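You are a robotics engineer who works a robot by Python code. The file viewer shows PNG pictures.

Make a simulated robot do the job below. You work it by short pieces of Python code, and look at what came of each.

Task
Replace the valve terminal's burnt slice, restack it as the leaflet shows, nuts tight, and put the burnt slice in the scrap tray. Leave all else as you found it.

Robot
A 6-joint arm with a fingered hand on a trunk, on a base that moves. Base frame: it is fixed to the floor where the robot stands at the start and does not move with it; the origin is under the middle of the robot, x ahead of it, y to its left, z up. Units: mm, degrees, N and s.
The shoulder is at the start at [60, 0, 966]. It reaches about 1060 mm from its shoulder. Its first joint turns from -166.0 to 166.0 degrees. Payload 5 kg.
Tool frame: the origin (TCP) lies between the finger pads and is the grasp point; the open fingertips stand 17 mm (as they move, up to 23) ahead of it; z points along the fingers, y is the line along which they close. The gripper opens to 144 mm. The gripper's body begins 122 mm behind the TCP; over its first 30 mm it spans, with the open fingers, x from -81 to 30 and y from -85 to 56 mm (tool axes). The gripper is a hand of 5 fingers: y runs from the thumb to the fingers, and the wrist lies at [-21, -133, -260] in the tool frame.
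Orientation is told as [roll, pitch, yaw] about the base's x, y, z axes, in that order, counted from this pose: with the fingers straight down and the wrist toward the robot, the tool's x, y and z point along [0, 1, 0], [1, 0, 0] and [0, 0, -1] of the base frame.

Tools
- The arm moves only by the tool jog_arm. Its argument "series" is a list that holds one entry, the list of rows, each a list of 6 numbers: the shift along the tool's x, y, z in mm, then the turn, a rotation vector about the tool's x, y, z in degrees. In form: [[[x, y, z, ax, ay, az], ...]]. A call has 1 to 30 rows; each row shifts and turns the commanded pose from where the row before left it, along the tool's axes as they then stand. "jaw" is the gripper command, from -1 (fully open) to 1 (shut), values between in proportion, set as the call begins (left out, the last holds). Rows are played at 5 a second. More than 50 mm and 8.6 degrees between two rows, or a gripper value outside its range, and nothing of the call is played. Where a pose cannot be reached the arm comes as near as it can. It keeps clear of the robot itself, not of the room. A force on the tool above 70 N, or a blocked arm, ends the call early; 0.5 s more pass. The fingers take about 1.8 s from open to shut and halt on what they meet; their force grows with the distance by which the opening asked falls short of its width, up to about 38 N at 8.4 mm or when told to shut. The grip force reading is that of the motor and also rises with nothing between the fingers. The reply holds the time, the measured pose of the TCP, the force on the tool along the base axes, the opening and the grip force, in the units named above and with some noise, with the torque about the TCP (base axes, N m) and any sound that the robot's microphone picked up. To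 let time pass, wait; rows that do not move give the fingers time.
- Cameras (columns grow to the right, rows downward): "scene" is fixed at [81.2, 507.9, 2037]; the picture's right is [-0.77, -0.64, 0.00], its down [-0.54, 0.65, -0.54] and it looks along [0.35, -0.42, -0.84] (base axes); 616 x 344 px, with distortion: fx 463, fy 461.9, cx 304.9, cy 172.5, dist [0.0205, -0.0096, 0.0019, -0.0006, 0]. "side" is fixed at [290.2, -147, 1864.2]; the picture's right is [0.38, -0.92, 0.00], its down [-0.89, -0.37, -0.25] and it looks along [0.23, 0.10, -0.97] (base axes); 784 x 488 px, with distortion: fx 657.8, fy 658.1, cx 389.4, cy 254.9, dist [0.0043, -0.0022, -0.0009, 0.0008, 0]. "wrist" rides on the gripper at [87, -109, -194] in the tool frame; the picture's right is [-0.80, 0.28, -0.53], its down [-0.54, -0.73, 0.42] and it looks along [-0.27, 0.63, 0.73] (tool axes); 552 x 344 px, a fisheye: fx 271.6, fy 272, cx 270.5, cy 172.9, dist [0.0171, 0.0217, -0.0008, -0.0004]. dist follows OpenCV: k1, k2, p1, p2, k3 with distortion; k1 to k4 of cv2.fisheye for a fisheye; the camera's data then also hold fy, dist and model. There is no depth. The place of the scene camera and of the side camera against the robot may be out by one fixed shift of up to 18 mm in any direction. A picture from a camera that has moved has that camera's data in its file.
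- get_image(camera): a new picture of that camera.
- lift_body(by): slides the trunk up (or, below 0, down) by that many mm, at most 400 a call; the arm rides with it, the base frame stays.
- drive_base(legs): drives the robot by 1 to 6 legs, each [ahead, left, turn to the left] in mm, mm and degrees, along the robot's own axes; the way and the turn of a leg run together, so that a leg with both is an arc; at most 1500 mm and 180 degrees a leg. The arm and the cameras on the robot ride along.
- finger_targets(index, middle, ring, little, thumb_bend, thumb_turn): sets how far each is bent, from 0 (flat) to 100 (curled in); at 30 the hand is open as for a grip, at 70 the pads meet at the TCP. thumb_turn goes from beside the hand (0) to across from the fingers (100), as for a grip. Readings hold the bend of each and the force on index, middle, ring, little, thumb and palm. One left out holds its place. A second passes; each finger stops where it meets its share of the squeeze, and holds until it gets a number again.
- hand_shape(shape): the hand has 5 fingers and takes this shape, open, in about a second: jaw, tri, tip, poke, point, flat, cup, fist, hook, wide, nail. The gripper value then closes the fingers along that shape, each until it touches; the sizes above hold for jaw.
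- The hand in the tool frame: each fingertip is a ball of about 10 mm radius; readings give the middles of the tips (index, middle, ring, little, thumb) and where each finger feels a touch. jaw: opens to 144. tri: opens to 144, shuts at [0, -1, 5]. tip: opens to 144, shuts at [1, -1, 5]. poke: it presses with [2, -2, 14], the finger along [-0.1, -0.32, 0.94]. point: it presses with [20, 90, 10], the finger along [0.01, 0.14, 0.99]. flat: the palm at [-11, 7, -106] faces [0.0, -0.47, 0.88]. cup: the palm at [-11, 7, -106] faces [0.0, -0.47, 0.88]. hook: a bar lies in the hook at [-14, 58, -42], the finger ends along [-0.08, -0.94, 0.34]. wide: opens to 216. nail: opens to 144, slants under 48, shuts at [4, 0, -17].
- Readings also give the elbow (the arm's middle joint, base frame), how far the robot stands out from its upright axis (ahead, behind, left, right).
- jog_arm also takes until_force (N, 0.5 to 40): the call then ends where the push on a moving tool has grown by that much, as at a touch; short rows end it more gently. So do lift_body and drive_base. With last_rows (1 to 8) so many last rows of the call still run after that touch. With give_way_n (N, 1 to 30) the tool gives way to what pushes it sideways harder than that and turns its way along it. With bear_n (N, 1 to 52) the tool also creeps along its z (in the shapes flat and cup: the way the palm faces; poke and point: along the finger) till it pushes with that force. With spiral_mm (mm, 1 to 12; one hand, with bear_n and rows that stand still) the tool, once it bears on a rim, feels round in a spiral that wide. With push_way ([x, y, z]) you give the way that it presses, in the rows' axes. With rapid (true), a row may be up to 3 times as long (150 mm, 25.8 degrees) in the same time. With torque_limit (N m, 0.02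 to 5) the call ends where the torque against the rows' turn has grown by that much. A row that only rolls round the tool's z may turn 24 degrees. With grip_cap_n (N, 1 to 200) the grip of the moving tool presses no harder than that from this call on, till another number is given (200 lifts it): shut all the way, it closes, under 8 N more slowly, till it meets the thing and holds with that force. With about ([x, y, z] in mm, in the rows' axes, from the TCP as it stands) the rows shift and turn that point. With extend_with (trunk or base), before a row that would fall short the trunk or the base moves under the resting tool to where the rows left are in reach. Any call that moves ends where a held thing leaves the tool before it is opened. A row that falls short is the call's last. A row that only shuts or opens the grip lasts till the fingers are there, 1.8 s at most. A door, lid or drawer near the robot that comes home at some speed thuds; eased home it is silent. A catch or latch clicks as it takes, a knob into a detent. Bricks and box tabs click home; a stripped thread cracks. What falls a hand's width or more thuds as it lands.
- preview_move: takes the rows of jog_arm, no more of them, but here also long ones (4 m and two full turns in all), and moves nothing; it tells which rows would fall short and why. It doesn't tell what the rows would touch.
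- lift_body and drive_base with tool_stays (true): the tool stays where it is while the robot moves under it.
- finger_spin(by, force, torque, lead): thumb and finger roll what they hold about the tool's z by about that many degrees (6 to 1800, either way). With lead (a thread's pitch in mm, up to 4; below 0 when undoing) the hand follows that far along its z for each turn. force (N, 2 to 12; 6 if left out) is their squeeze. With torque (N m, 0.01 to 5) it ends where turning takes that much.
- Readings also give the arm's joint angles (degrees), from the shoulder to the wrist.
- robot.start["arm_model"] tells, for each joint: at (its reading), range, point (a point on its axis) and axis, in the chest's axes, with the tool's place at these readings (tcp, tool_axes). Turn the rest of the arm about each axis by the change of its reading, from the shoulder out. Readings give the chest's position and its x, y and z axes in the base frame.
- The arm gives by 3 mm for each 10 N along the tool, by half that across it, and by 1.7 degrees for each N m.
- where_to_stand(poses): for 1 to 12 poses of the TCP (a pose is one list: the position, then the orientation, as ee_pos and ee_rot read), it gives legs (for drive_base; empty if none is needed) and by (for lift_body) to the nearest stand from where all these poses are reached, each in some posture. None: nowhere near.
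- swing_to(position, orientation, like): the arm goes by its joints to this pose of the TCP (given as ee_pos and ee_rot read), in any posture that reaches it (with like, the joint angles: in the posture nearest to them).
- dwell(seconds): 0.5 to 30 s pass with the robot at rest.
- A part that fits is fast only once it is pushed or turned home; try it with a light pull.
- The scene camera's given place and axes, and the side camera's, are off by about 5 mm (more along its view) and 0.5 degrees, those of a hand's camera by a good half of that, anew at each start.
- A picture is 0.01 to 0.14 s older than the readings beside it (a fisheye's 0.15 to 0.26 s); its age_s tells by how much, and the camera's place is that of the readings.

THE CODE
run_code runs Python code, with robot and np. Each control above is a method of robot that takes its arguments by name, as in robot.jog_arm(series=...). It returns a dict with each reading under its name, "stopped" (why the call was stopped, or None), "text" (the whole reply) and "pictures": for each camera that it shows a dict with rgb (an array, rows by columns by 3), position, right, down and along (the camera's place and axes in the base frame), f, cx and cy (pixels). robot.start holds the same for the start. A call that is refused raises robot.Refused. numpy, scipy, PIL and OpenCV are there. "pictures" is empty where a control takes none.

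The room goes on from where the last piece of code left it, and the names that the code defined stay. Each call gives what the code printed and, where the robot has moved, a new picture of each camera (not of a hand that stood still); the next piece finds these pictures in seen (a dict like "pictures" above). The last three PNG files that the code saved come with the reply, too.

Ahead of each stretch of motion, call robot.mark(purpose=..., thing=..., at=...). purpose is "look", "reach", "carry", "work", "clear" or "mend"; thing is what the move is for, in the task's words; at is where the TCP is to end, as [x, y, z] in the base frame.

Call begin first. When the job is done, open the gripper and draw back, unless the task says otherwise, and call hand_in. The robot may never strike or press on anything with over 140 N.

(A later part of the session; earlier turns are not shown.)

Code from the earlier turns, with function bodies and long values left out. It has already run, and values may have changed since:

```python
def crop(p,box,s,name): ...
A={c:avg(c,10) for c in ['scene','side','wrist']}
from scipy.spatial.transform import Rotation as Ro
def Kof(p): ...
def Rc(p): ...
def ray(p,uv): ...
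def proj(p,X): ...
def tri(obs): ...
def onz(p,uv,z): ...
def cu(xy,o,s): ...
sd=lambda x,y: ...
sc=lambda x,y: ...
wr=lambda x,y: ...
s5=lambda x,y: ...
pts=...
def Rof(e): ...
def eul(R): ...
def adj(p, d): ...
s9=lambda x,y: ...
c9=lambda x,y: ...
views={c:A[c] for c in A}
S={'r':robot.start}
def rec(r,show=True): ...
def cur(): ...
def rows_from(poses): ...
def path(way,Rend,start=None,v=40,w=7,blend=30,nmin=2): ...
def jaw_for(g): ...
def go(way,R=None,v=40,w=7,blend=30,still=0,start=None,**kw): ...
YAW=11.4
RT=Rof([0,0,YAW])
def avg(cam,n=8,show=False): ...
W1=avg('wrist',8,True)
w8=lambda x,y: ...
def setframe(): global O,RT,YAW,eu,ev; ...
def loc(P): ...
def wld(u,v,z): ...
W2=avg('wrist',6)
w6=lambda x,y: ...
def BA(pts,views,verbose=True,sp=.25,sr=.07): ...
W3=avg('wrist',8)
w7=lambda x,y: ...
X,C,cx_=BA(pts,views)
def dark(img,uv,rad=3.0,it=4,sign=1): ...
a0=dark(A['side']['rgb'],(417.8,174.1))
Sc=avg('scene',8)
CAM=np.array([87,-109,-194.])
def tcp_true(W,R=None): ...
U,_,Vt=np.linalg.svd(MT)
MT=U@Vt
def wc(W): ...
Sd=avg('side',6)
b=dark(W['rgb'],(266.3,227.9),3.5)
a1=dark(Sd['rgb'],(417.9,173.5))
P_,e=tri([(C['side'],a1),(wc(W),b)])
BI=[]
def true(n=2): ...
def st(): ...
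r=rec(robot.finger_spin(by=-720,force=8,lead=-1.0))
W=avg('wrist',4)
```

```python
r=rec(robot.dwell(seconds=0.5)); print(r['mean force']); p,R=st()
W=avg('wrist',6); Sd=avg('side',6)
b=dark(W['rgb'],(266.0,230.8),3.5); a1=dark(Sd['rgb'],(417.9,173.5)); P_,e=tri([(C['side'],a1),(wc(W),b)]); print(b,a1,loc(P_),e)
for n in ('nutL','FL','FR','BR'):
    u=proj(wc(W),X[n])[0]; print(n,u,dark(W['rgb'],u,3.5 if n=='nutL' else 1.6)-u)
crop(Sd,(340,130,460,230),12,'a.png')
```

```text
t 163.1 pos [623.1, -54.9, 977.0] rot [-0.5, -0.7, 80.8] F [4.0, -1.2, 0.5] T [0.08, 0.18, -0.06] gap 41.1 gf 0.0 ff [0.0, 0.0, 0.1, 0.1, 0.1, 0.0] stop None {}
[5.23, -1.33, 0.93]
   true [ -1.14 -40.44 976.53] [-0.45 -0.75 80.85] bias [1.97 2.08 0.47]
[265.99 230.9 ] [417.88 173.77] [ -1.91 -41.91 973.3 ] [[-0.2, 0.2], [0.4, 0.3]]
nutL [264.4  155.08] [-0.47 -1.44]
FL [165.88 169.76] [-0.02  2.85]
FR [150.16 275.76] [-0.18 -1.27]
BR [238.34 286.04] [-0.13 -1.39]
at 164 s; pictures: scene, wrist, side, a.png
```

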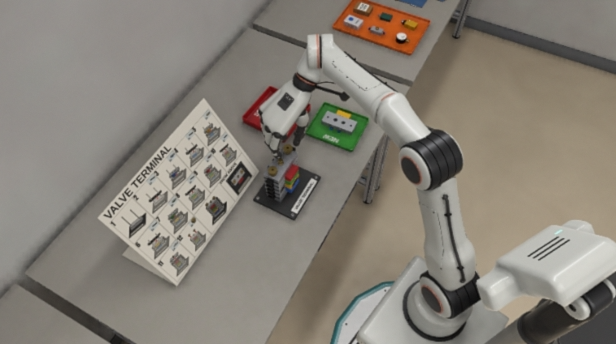

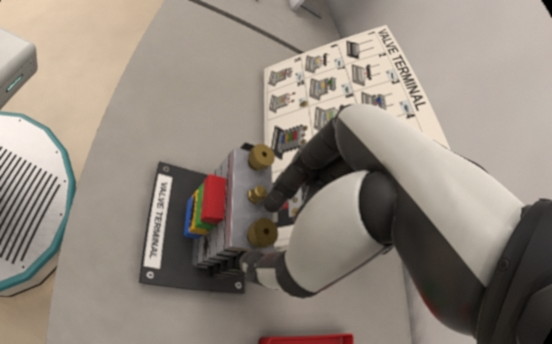

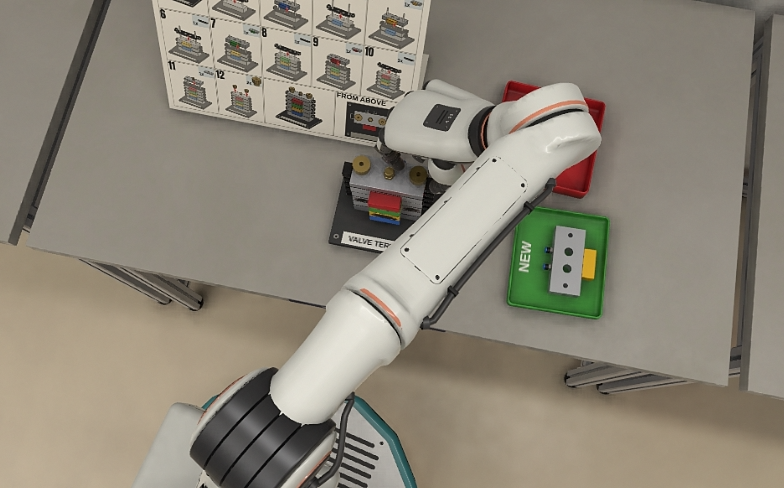

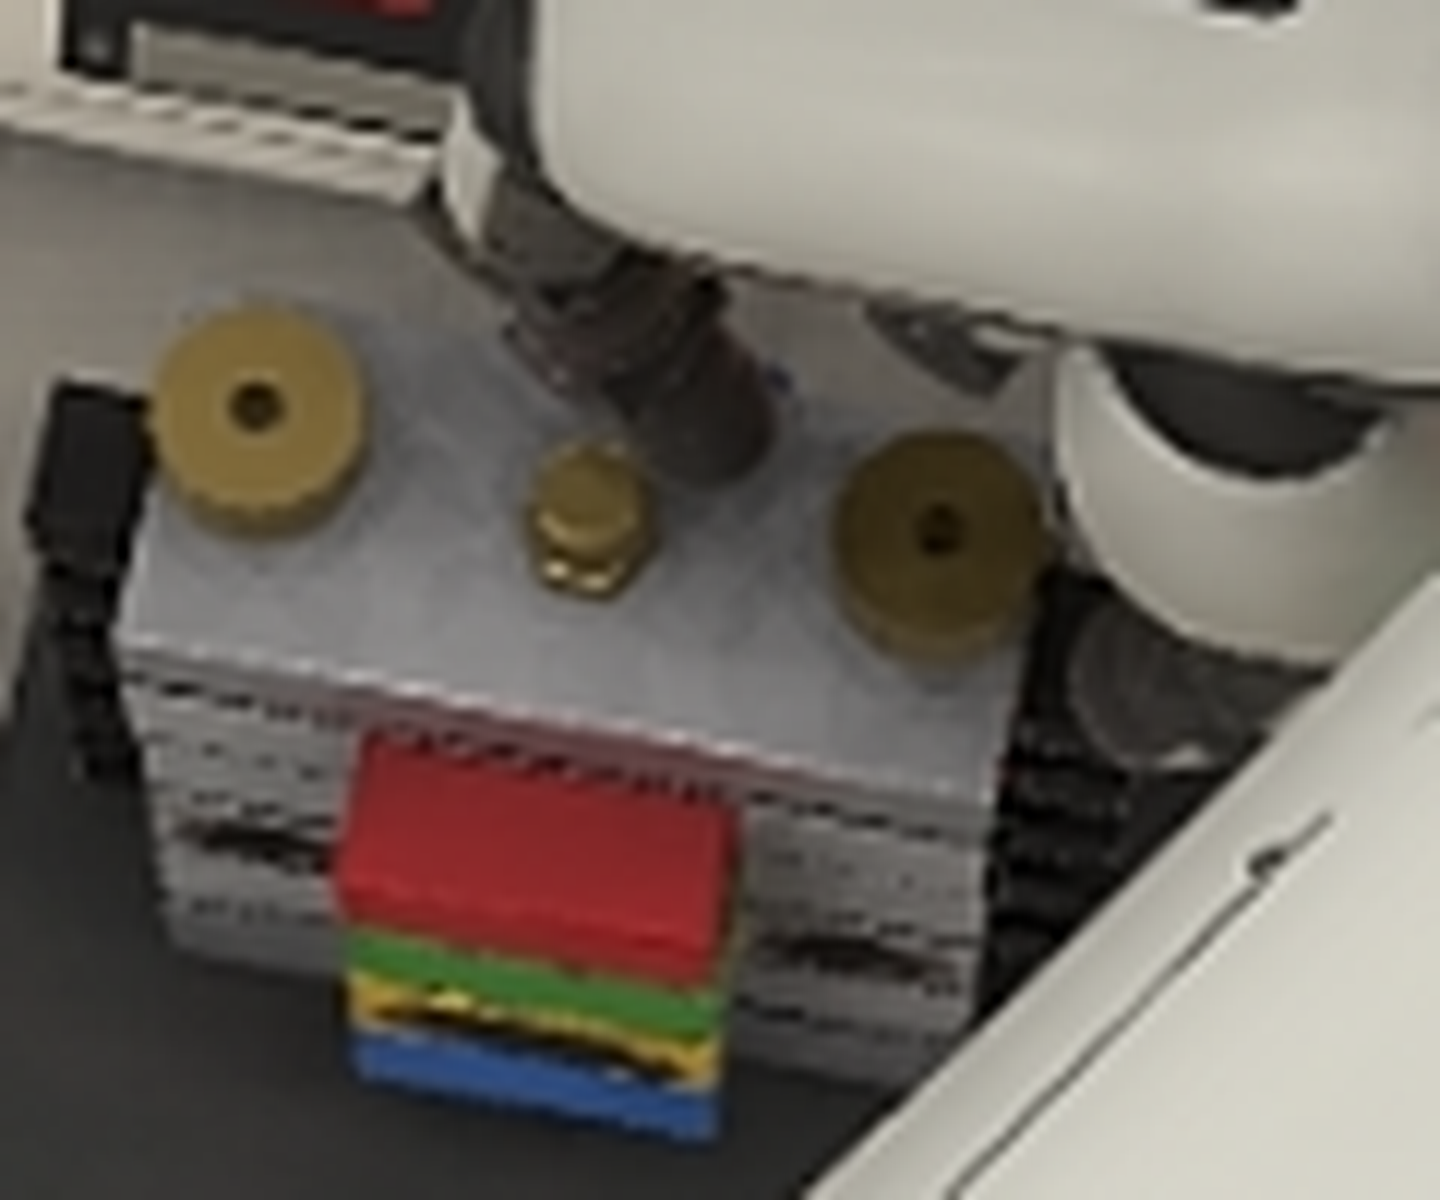

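```python
def roll_rows(deg,step=16):
    n=max(2,int(np.ceil(abs(deg)/step))); w=np.r_[.4,np.ones(n-1),.6]; w=w/w.sum()*deg
    return [[0,0,0,0,0,float(a)] for a in w]
p,R=cur()
rows=roll_rows(121)
Rm=R@Ro.from_rotvec([0,0,np.radians(121)]).as_matrix()
tg=wld(-0.5,-42,973.3)+[1.5,1.5,0]
rows+=rows_from([(p,Rm),(tg,Rof([0,0,-48.4]))])
print(rows[-1])
r=rec(robot.jog_arm(series=[rows],jaw=jaw_for(38)))
p,R=st()
W=avg('wrist',6); Sd=avg('side',6); W4=W
crop(W,(130,130,350,330),6,'a.png')
for n in ('nutL','FL','FR','BR'):
    u=proj(wc(W),X[n])[0]; print(n,u,(u+.5-130)*6)
```

```text
[-1.2704642184117438, 1.632439358989246, 3.683339368506189, 0.006574253353342799, -0.8609342240149345, 8.19679153582068]
t 170.6 pos [620.5, -56.9, 973.6] rot [0.4, 0.0, -48.2] F [0.0, -0.1, -0.1] T [-0.02, 0.02, 0.0] gap 36.4 gf 0.0 ff [0.0, 0.0, 0.1, 0.0, 0.0, 0.0] stop None {}
   true [ -2.67 -40.08 973.01] [  0.47  -0.01 -48.39] bias [0.94 0.03 0.59]
nutL [190.78 279.63] [367.67 900.76]
FL [174.55 356.31] [ 270.32 1360.88]
FR [259.02 287.9 ] [777.1  950.42]
BR [211.56 217.16] [492.38 525.93]
at 171 s; pictures: scene, wrist, side, a.png
```

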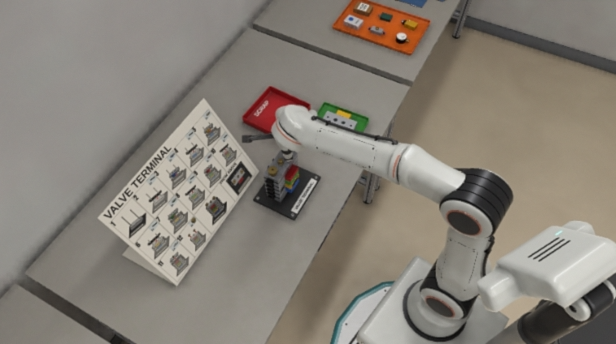

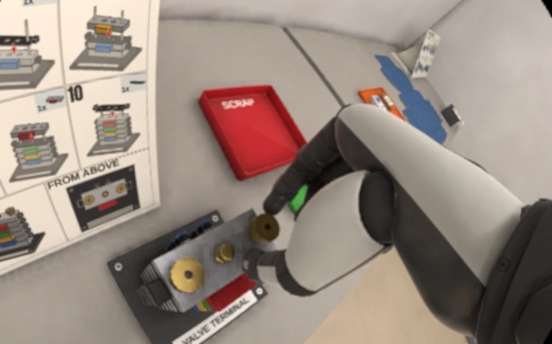

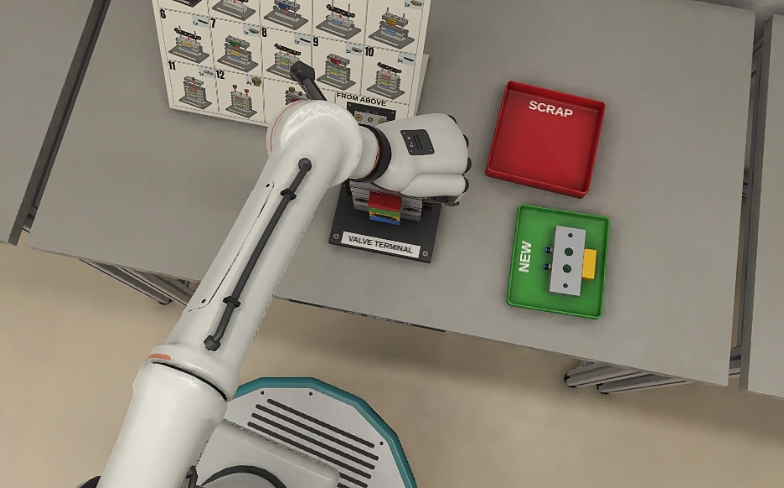

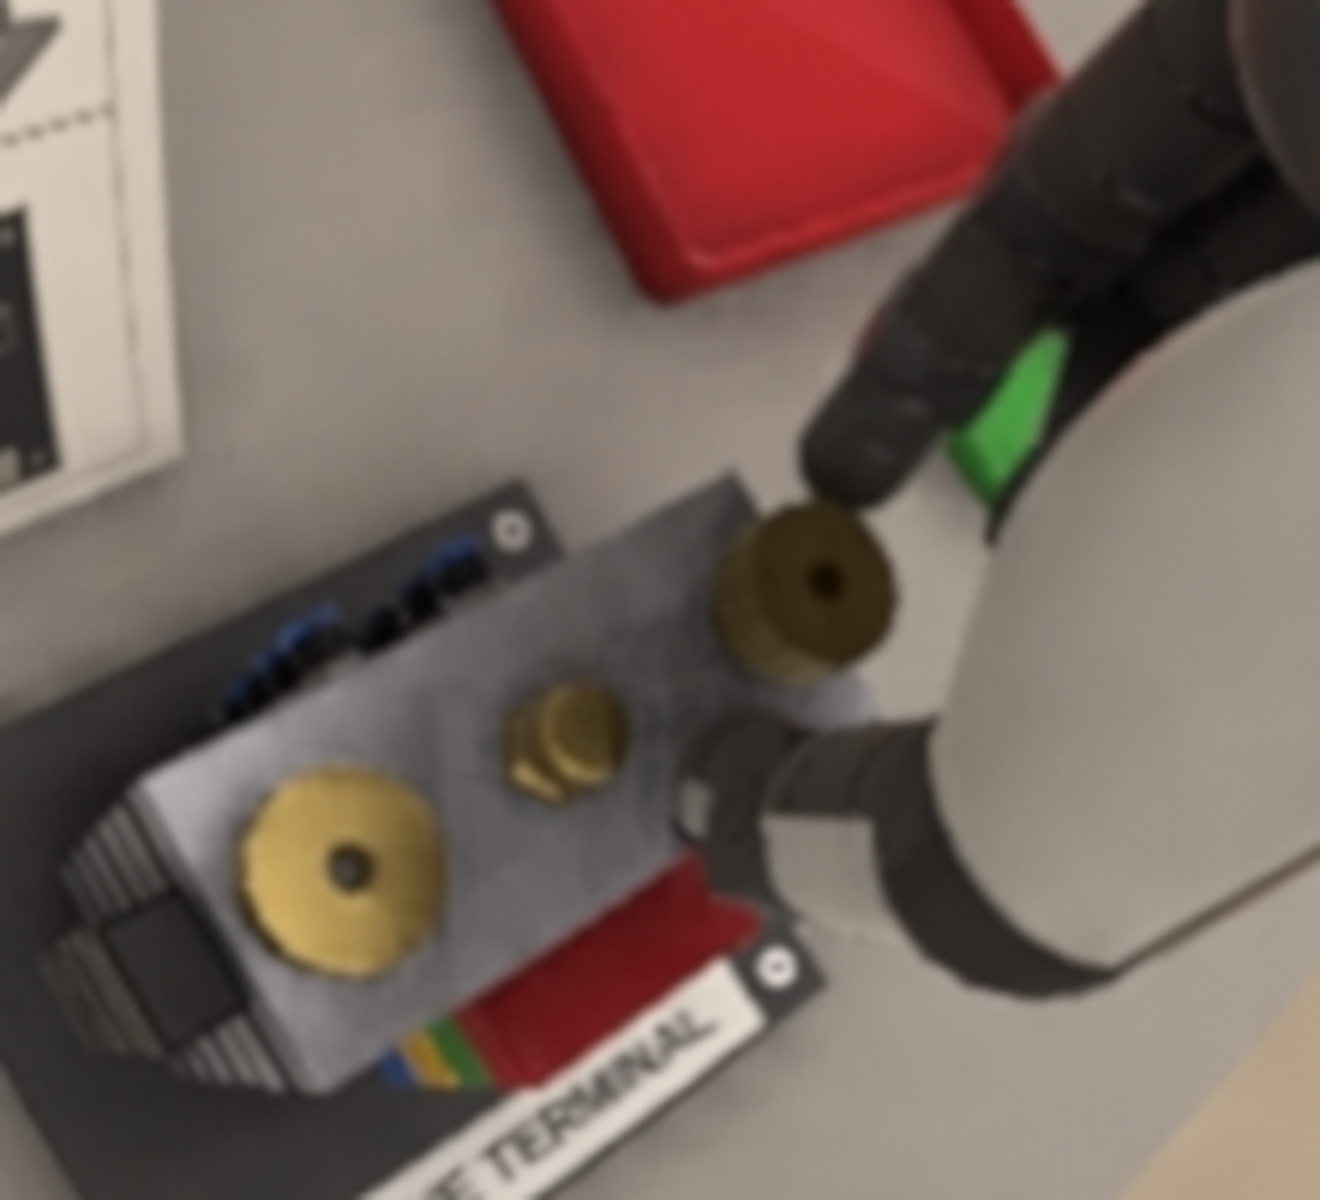

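```python
views['w4']=W4
w6b=lambda x,y:cu((x,y),(130,130),6)
for n,xy in dict(nutL=(350,868),FR=(776,968),BR=(510,531),leafBR=(183,458)).items(): pts[n]['w4']=w6b(*xy)
pts['BL']=dict(w4=dark(W4['rgb'],(118.5,266),1.6),scene=sc(178,882))
print(pts['BL'])
X1,C1,c1=BA(pts,views,sp=.25,sr=.07)
X1,C1,c1=BA(pts,views,sp=1.5,sr=.15)
```

```text
{'w4': array([118.02, 265.96]), 'scene': array([257.21, 197.5 ])}
[  5.94 -11.14  -1.08  -1.84  -0.41  -2.04  -0.23  -0.2    0.53   2.87   1.63   1.86  -0.77  -0.57   0.18   2.83   2.7   -0.04   0.03  -0.73   0.63] 114.99980375010966
[[-0.02  0.06  0.08 -0.11  0.02 -0.04]
 [ 0.02  0.02  0.04 -0.05  0.04  0.06]
 [ 0.11 -0.91 -0.06  0.09  0.04 -0.01]
 [-0.21  0.21  0.03 -0.07 -0.09  0.22]
 [ 0.12  0.21 -0.09  0.23 -0.06 -0.14]]
nutL [608.13  22.56 967.53] {'side': [0.1, -0.0], 'scene': [-0.1, 0.0], 'wrist': [0.2, 0.3], 'w1': [0.0, -0.1], 'w2': [-0.0, -0.4], 'w3': [0.1, 0.5], 'w4': [0.1, 1.9]}
nutR [623.92 -60.16 967.49] {'side': [0.1, -0.0], 'scene': [0.0, -0.1], 'wrist': [-0.1, -0.1], 'w1': [-0.1, 0.1], 'w2': [0.0, -0.1]}
FL [525.73  40.59 825.26] {'side': [-0.0, 0.1], 'scene': [0.2, 0.1], 'wrist': [0.0, 0.0], 'w1': [0.2, -0.1], 'w2': [0.1, 0.0], 'w3': [0.0, -0.2]}
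FR [ 554.39 -104.71  825.3 ] {'side': [-0.1, -0.2], 'scene': [-0.2, -0.0], 'wrist': [-0.1, -0.3], 'w1': [-0.2, 0.2], 'w2': [0.0, 0.3], 'w3': [-0.0, -0.1], 'w4': [0.3, -2.6]}
BR [670.94 -82.37 825.58] {'side': [0.0, 0.2], 'wrist': [-0.0, 0.4], 'w3': [-0.2, 0.1], 'w4': [-1.9, -0.3]}
epFL [581.82  30.26 946.37] {'side': [0.0, 0.0], 'scene': [0.3, 0.3], 'wrist': [-0.4, -0.6], 'w1': [0.2, -0.0], 'w2': [0.1, -0.1], 'w3': [-0.3, 0.1]}
epFR [602.8  -75.71 946.38] {'side': [-0.9, -0.3], 'scene': [0.1, -0.6], 'wrist': [0.9, 0.3], 'w1': [-0.1, -0.1], 'w3': [-0.4, 0.1]}
newfar [ 668.32 -310.35  836.47] {'side': [0.0, 0.0], 'scene': [-0.1, 0.0], 'wrist': [-0.0, 0.1]}
newnear [ 586.88 -329.79  836.47] {'side': [-0.0, -0.0], 'scene': [0.0, -0.0], 'wrist': [-0.0, 0.0]}
newb1 [ 641.1  -316.91  836.46] {'side': [-0.0, 0.0], 'scene': [0.1, 0.0], 'wrist': [0.1, -0.1]}
newb2 [ 614.06 -323.35  836.47] {'side': [0.0, -0.0], 'scene': [0.0, 0.1], 'wrist': [0.0, 0.0]}
leafBR [706.49 -13.29 824.41] {'side': [0.2, -0.4], 'scene': [0.5, -1.0], 'w1': [1.2, 0.9], 'w4': [-2.2, 1.0]}
leafBL [626.85 399.67 824.41] {'side': [-0.4, -0.3], 'scene': [0.6, -0.3], 'w1': [0.1, 0.1]}
leafTR [ 857.2    15.19 1078.87] {'w1': [0.1, 0.0], 'scene': [-0.0, 0.2]}
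ecoilL [567.09  -3.87 929.71] {'w1': [0.8, -0.6], 'side': [-0.2, 1.1], 'wrist': [-0.6, -0.1]}
BL [650.02  59.46 813.08] {'w4': [0.1, 0.0], 'scene': [-0.1, 0.0]}
[ 4.46 -8.47 -2.06 -2.3  -0.18 -0.62 -0.06 -0.17  0.36  2.45  2.09  0.51 -0.7  -0.33  0.03  1.87  2.66 -0.38  0.05 -0.52  0.38] 69.38860992178641
[[ 0.44 -0.44 -0.07 -0.09  0.03  0.05]
 [-0.26 -0.65  0.59 -0.13  0.08  0.14]
 [ 0.11 -1.92  0.28 -0.05  0.09  0.  ]
 [-0.29  1.29 -0.65 -0.03 -0.05  0.32]
 [ 0.65  3.78 -0.29  1.36 -0.77 -1.23]]
nutL [608.45  22.55 967.29] {'side': [0.0, -0.0], 'scene': [-0.1, 0.0], 'wrist': [0.1, 0.1], 'w1': [-0.0, -0.1], 'w2': [-0.0, -0.1], 'w3': [0.1, 0.1], 'w4': [0.1, 0.2]}
nutR [624.64 -60.22 967.28] {'side': [0.1, -0.1], 'scene': [0.0, -0.1], 'wrist': [-0.1, -0.1], 'w1': [-0.0, 0.0], 'w2': [-0.1, 0.0]}
FL [526.4   39.85 824.82] {'side': [-0.0, 0.1], 'scene': [0.1, 0.0], 'wrist': [-0.1, -0.1], 'w1': [0.1, -0.1], 'w2': [0.1, -0.0], 'w3': [-0.1, -0.2]}
FR [ 555.27 -105.64  824.88] {'side': [-0.1, -0.1], 'scene': [-0.2, 0.0], 'wrist': [-0.0, -0.2], 'w1': [-0.2, 0.2], 'w2': [-0.0, 0.1], 'w3': [-0.0, -0.1], 'w4': [0.2, -0.6]}
BR [672.55 -82.92 825.08] {'side': [0.1, 0.1], 'wrist': [0.0, 0.3], 'w3': [0.0, 0.1], 'w4': [-0.5, 0.1]}
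epFL [582.44  30.23 945.57] {'side': [0.0, -0.0], 'scene': [0.2, 0.4], 'wrist': [-0.5, -0.6], 'w1': [0.1, -0.1], 'w2': [0.2, 0.0], 'w3': [-0.2, 0.1]}
epFR [603.58 -76.16 945.57] {'side': [-0.7, -0.2], 'scene': [0.1, -0.5], 'wrist': [0.9, 0.6], 'w1': [-0.0, -0.1], 'w3': [-0.2, -0.1]}
newfar [ 669.9  -311.19  836.84] {'side': [0.0, 0.0], 'scene': [-0.1, -0.0], 'wrist': [-0.0, 0.1]}
newnear [ 588.31 -330.74  836.84] {'side': [-0.0, -0.0], 'scene': [0.0, -0.0], 'wrist': [0.0, 0.0]}
newb1 [ 642.62 -317.8   836.83] {'side': [-0.0, 0.0], 'scene': [0.1, 0.0], 'wrist': [0.1, -0.1]}
newb2 [ 615.54 -324.27  836.84] {'side': [-0.0, -0.0], 'scene': [0.0, 0.1], 'wrist': [0.0, 0.0]}
leafBR [708.12 -13.21 821.59] {'side': [-0.0, -0.2], 'scene': [0.3, -0.7], 'w1': [0.6, 0.7], 'w4': [-1.0, 0.4]}
leafBL [627.55 399.55 821.58] {'side': [-0.2, -0.2], 'scene': [0.2, -0.2], 'w1': [-0.0, 0.1]}
leafTR [ 857.73   15.75 1078.75] {'w1': [0.0, 0.0], 'scene': [-0.0, 0.1]}
ecoilL [567.71  -4.09 929.11] {'w1': [0.8, -0.6], 'side': [-0.2, 1.0], 'wrist': [-0.7, -0.1]}
BL [647.53  60.5  818.1 ] {'w4': [-0.0, -0.0], 'scene': [0.0, -0.0]}
at 171 s; pictures: none, as the robot has not moved
```

```python
print(W4['age_s'])
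r=rec(robot.dwell(seconds=0.5)); p,R=st()
W4=avg('wrist',6); views['w4']=W4
crop(W4,(100,130,320,344),6,'a.png')
for n in ('nutL','FR','BR','BL'):
    u=proj(wc(W4),X[n] if n in X else X1[n])[0]; d=dark(W4['rgb'],pts[n]['w4']*.5+u*.5,4 if n=='nutL' else 1.6); print(n,u,d,pts[n]['w4'],(d+.5-[100,130])*6)
```

```text
0.241
t 171.1 pos [620.4, -56.6, 973.7] rot [0.2, 0.1, -48.0] F [0.1, -1.4, -0.4] T [0.0, -0.02, 0.03] gap 36.4 gf 0.1 ff [0.0, 0.1, 0.0, 0.1, 0.1, 0.0] stop None {}
   true [ -2.56 -40.16 973.79] [  0.16   0.04 -48.12] bias [ 0.72  0.39 -0.09]
nutL [190.26 279.42] [190.77 279.61] [187.83 274.17] [547.63 900.64]
FR [258.05 287.99] [257.92 292.92] [258.83 290.83] [950.52 980.51]
BR [211.14 217.03] [214.94 221.11] [214.5 218. ] [692.62 549.68]
BL [118.11 266.78] [119.36 265.41] [118.02 265.96] [119.18 815.46]
at 171 s; pictures: scene, wrist, side, a.png
```

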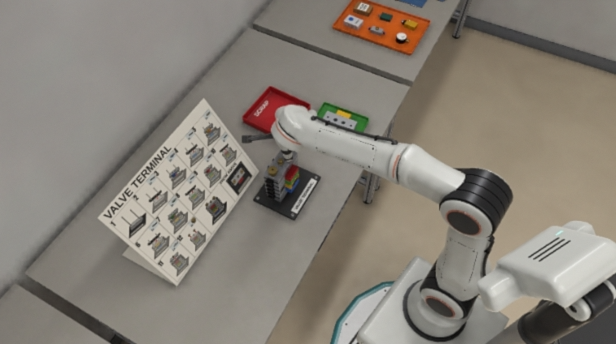

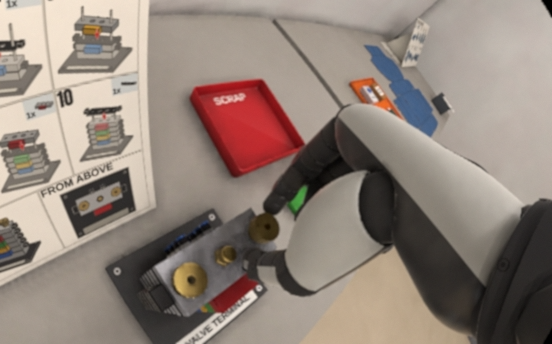

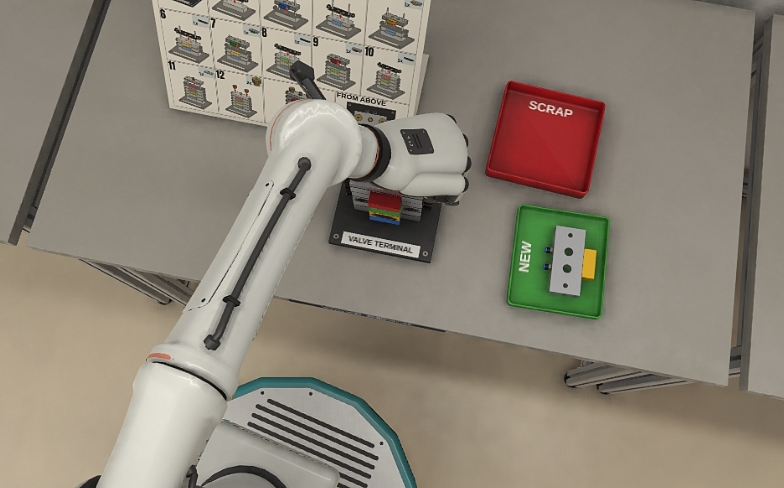

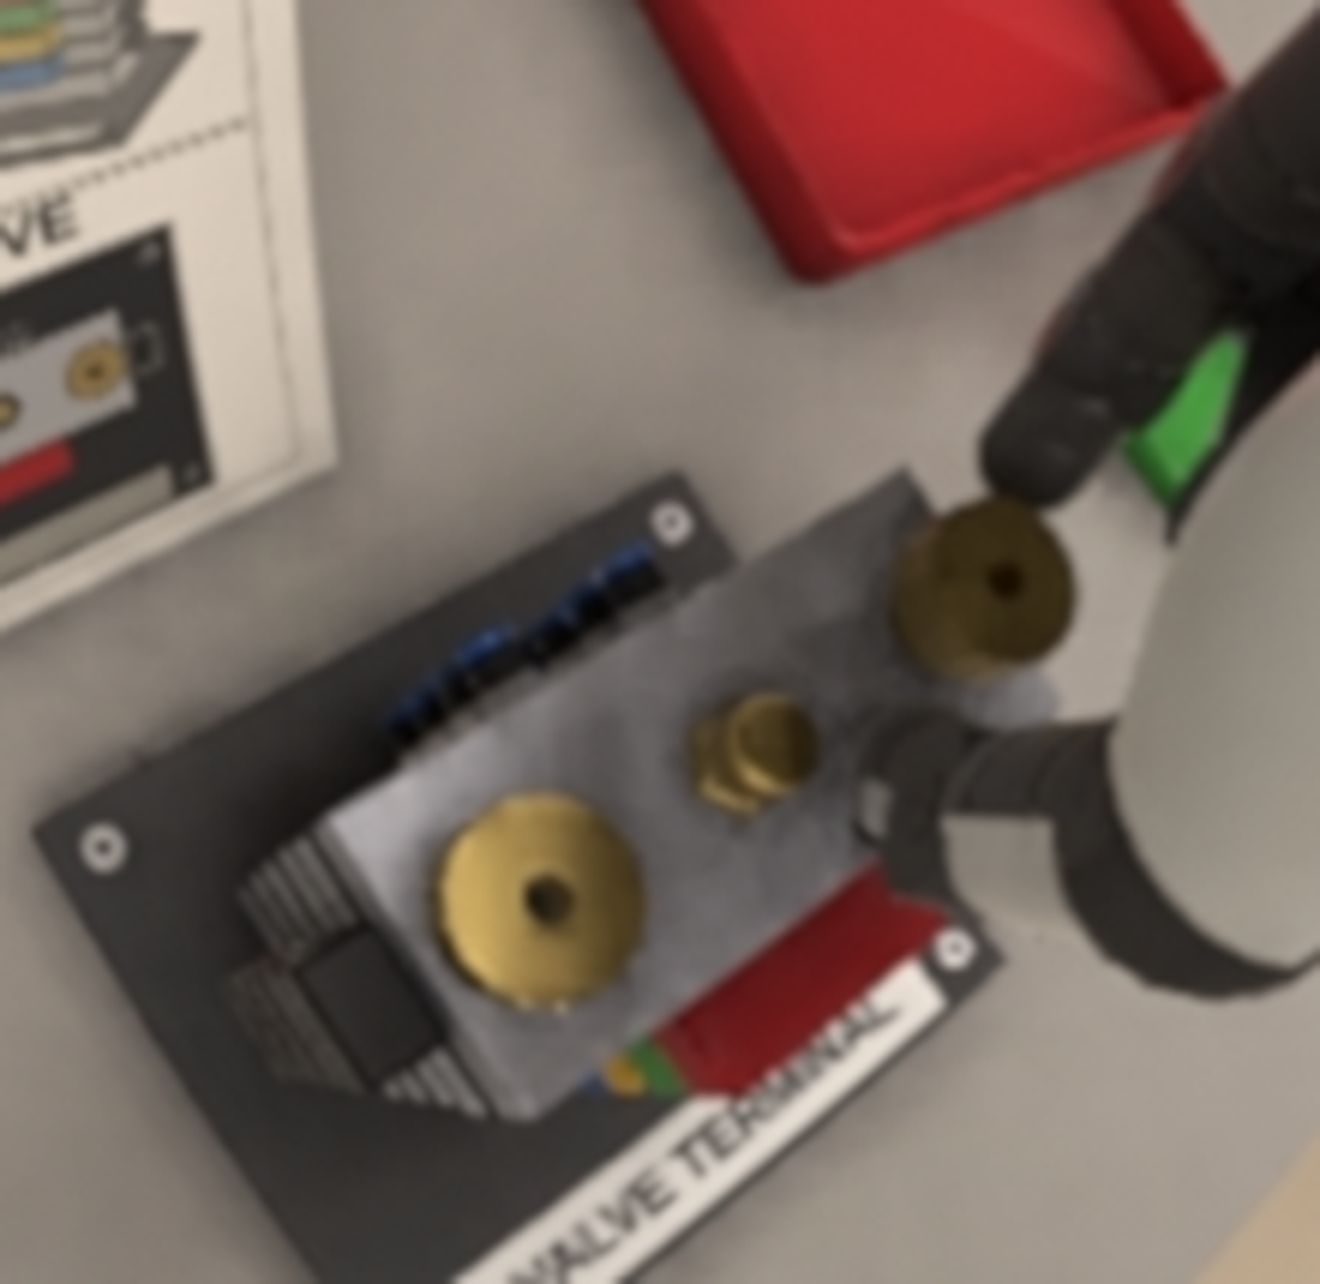

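```python
w6c=lambda x,y:cu((x,y),(100,130),6)
for n,xy in dict(nutL=(547.6,900.6),FR=(954,948),BR=(671,523),BL=(102,847),leafBR=(338,466)).items(): pts[n]['w4']=w6c(*xy)
X,C,cx_=BA(pts,views,sp=.5,sr=.08); setframe(); print(O,YAW,loc(X['nutL']))
o,d=ray(C['w4'],dark(W4['rgb'],w6c(1005,580),3.2))
for z in (970,972,974): print(z,loc(o+d*(z-o[2])/d[2]))
print(loc(tcp_true(W4)[0]))
```

```text
[-2.51 -8.05 -4.51 -0.5  -0.37  0.87  0.11 -0.45  0.17  0.86  1.83  1.19 -0.35 -0.16 -0.3  -1.28  1.31 -2.15  0.09 -0.19  0.24] 17.81110104843536
[[ 0.11 -0.12 -0.28  0.03 -0.02  0.01]
 [-0.4   0.66  0.14 -0.04 -0.01  0.03]
 [ 0.22 -0.45  0.06  0.06  0.05 -0.05]
 [ 0.11 -0.   -0.11  0.02 -0.02  0.01]
 [-0.11  0.03  0.1  -0.06 -0.02  0.03]]
nutL [605.77  24.13 968.86] {'side': [0.0, 0.0], 'scene': [-0.0, 0.0], 'wrist': [-0.0, 0.0], 'w1': [-0.1, 0.1], 'w2': [-0.1, -0.0], 'w3': [0.1, 0.1], 'w4': [0.0, -0.1]}
nutR [622.45 -58.2  968.81] {'side': [0.1, -0.1], 'scene': [0.1, -0.0], 'wrist': [-0.1, -0.1], 'w1': [-0.0, 0.1], 'w2': [0.0, -0.0]}
FL [524.99  40.7  826.12] {'side': [0.0, 0.1], 'scene': [0.1, -0.0], 'wrist': [-0.1, -0.2], 'w1': [0.1, -0.2], 'w2': [0.0, 0.0], 'w3': [-0.1, -0.1]}
FR [ 554.42 -104.41  826.18] {'side': [0.0, 0.1], 'scene': [-0.1, -0.0], 'wrist': [0.1, -0.1], 'w1': [-0.1, -0.0], 'w2': [0.1, -0.0], 'w3': [-0.0, 0.1], 'w4': [-0.1, 0.2]}
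BR [672.05 -80.59 826.2 ] {'side': [0.0, -0.1], 'wrist': [-0.0, 0.3], 'w3': [0.0, -0.1], 'w4': [0.0, 0.0]}
epFL [580.17  31.7  946.77] {'side': [0.0, -0.1], 'scene': [0.2, 0.5], 'wrist': [-0.6, -0.6], 'w1': [0.1, 0.0], 'w2': [0.1, 0.1], 'w3': [-0.0, 0.2]}
epFR [601.72 -74.4  946.77] {'side': [-0.6, -0.1], 'scene': [0.2, -0.5], 'wrist': [1.0, 0.8], 'w1': [0.0, 0.0], 'w3': [0.0, -0.3]}
newfar [ 670.06 -308.73  838.62] {'side': [0.0, 0.0], 'scene': [-0.1, -0.0], 'wrist': [-0.1, 0.1]}
newnear [ 588.52 -328.5   838.61] {'side': [-0.1, -0.0], 'scene': [0.0, -0.0], 'wrist': [0.1, -0.0]}
newb1 [ 642.79 -315.41  838.6 ] {'side': [-0.0, 0.0], 'scene': [0.1, 0.0], 'wrist': [0.1, -0.1]}
newb2 [ 615.73 -321.96  838.61] {'side': [-0.0, -0.0], 'scene': [0.0, 0.1], 'wrist': [0.1, 0.0]}
leafBR [707.38 -10.63 820.43] {'side': [-0.2, 0.1], 'scene': [0.0, -0.2], 'w1': [-0.1, 0.4], 'w4': [-0.2, -0.3]}
leafBL [624.97 400.77 820.43] {'side': [0.1, -0.2], 'scene': [0.0, -0.0], 'w1': [-0.2, 0.1]}
leafTR [ 854.83   18.67 1080.22] {'w1': [0.1, 0.0], 'scene': [-0.0, 0.1]}
ecoilL [565.76  -2.6  930.31] {'w1': [0.8, -0.6], 'side': [-0.2, 1.0], 'wrist': [-0.7, -0.1]}
BL [642.72  64.7  826.33] {'w4': [0.0, 0.0], 'scene': [-0.1, 0.0]}
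[614.11 -17.04   0.  ] 11.45546389576064 [  0.    42.   968.86]
970 [ -0.1  -42.42 970.  ]
972 [  0.06 -40.99 972.  ]
974 [  0.23 -39.55 974.  ]
[ -2.47 -40.26 973.79]
at 171 s; pictures: none, as the robot has not moved
```

```python
def shift_rows(dw,R=None,n=1):
    R=cur()[1] if R is None else R; d=R.T@np.array(dw,float)/n
    return [[*map(float,d),0,0,0] for _ in range(n)]
Z=[[0]*6]
def jog(rows,**kw): return rec(robot.jog_arm(series=[rows],**kw))
p,R=true()
r=jog(shift_rows(wld(0.3,-42.4,970.3)-p,n=2))
r=jog(Z+roll_rows(-120,13)+Z*3,jaw=1,grip_cap_n=15); print(r.get('mean force'),r['fingertips'][0],r['fingertips'][4],r.get('touch'))
p,R=st()
W=avg('wrist',4); Sd=avg('side',4)
crop(W,(190,160,330,300),9,'a.png')
print(dark(Sd['rgb'],(417.9,173.5)))
```

```text
t 171.9 pos [623.5, -57.5, 970.7] rot [0.1, 0.1, -48.2] F [-0.3, 0.4, 0.7] T [-0.04, 0.01, 0.05] gap 36.6 gf 0.1 ff [0.0, 0.1, 0.0, 0.0, 0.0, 0.0] stop None {}
t 175.9 pos [624.4, -56.4, 971.4] rot [0.1, -0.2, 71.9] F [1.8, -3.4, 22.9] T [0.64, -0.47, -0.18] gap 11.6 gf 15.0 ff [0.1, 0.0, 0.0, 0.0, 0.0, 0.0] stop None {}
[1.7, 2.8, 4.6] [2.1, 15.3, 5.8] [-0.4, -19.5, 3.6] None
   true [  1.46 -42.45 972.34] [ 0.06 -0.17 71.88] bias [ 0.43  1.95 -0.94]
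[417.83 173.64]
at 176 s; pictures: scene, wrist, side, a.png
```

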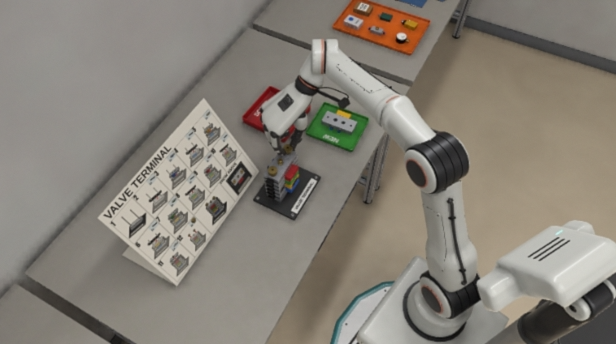

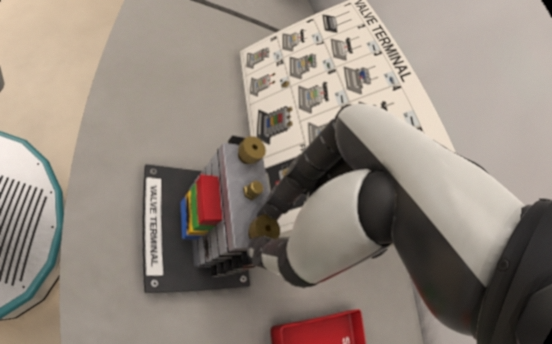

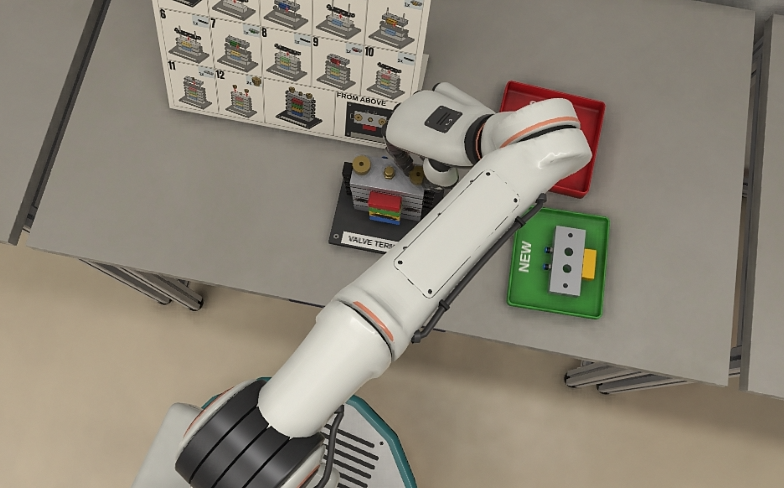

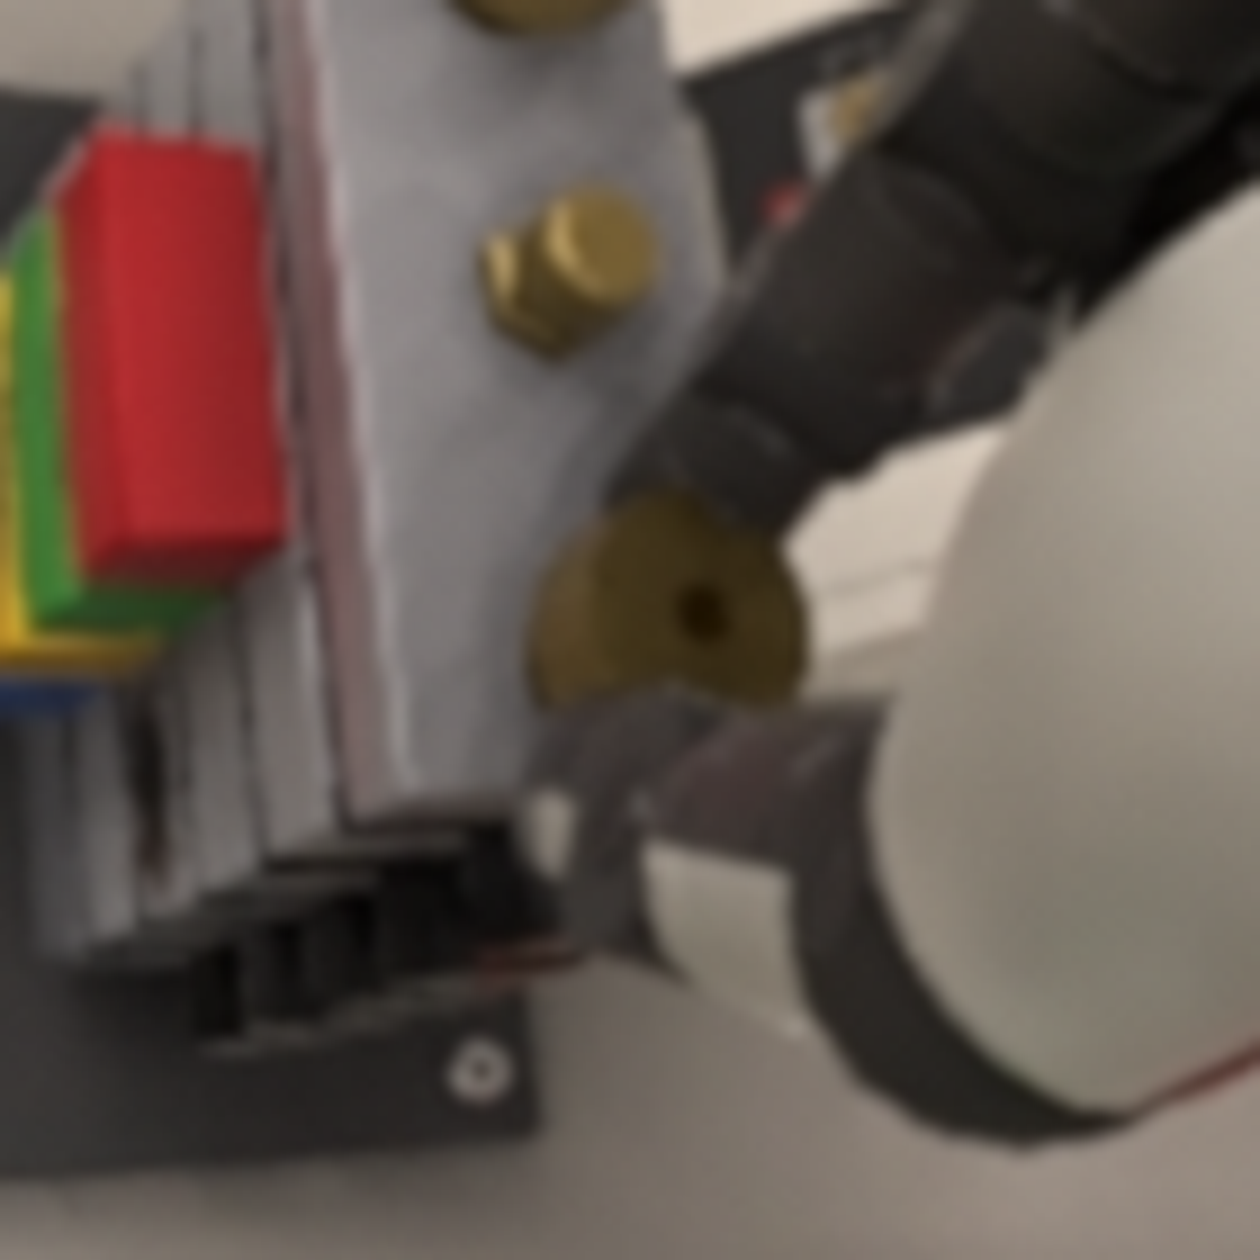

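```python
for i in range(3):
    r=rec(robot.dwell(seconds=0.5)); print(r['mean force'],r['fingertips'][0],r['fingertips'][4],r.get('touch'))
p,R=st()
W=avg('wrist',1); Sd=avg('side',4); Sc=avg('scene',4)
crop(W,(190,160,330,300),9,'a.png'); crop(Sd,(370,130,460,210),14,'b.png'); crop(Sc,(260,120,320,190),16,'c.png')
```

```text
t 176.6 pos [624.4, -56.3, 971.4] rot [0.1, -0.2, 72.0] F [2.2, 3.3, 4.2] T [-0.19, 0.18, 0.09] gap 11.5 gf 15.5 ff [13.0, 0.1, 0.0, 0.0, 9.5, 0.0] stop None {}
[1.4, 3.14, 4.57] [2.1, 15.3, 5.8] [-0.4, -19.5, 3.6] [[2.5, 11.5, 6.7], None, None, None, [0.5, -13.0, 3.9]]
t 177.2 pos [624.4, -56.5, 971.5] rot [0.1, -0.3, 72.0] F [0.7, 3.0, 0.9] T [0.06, -0.02, -0.02] gap 11.1 gf 15.2 ff [16.1, 0.0, 0.1, 0.0, 11.7, 0.0] stop None {}
[1.6, 2.93, 5.37] [2.0, 13.6, 6.2] [-1.1, -18.4, 4.0] [[1.8, 11.1, 5.6], None, None, None, [0.4, -12.6, 3.8]]
t 177.7 pos [624.6, -56.6, 971.5] rot [0.1, -0.3, 72.0] F [1.9, 2.9, 6.5] T [0.11, 0.0, 0.01] gap 11.2 gf 15.2 ff [15.0, 0.0, 0.0, 0.0, 10.5, 0.0] stop None {}
[2.13, 3.42, 5.38] [2.0, 15.8, 6.1] [-1.1, -18.4, 4.0] [[2.1, 11.3, 5.4], None, None, None, [0.5, -13.2, 5.4]]
   true [  0.9  -42.55 970.97] [ 0.16 -0.17 71.88] bias [1.16 1.97 0.53]
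at 178 s; pictures: scene, wrist, side, a.png, b.png, c.png
```

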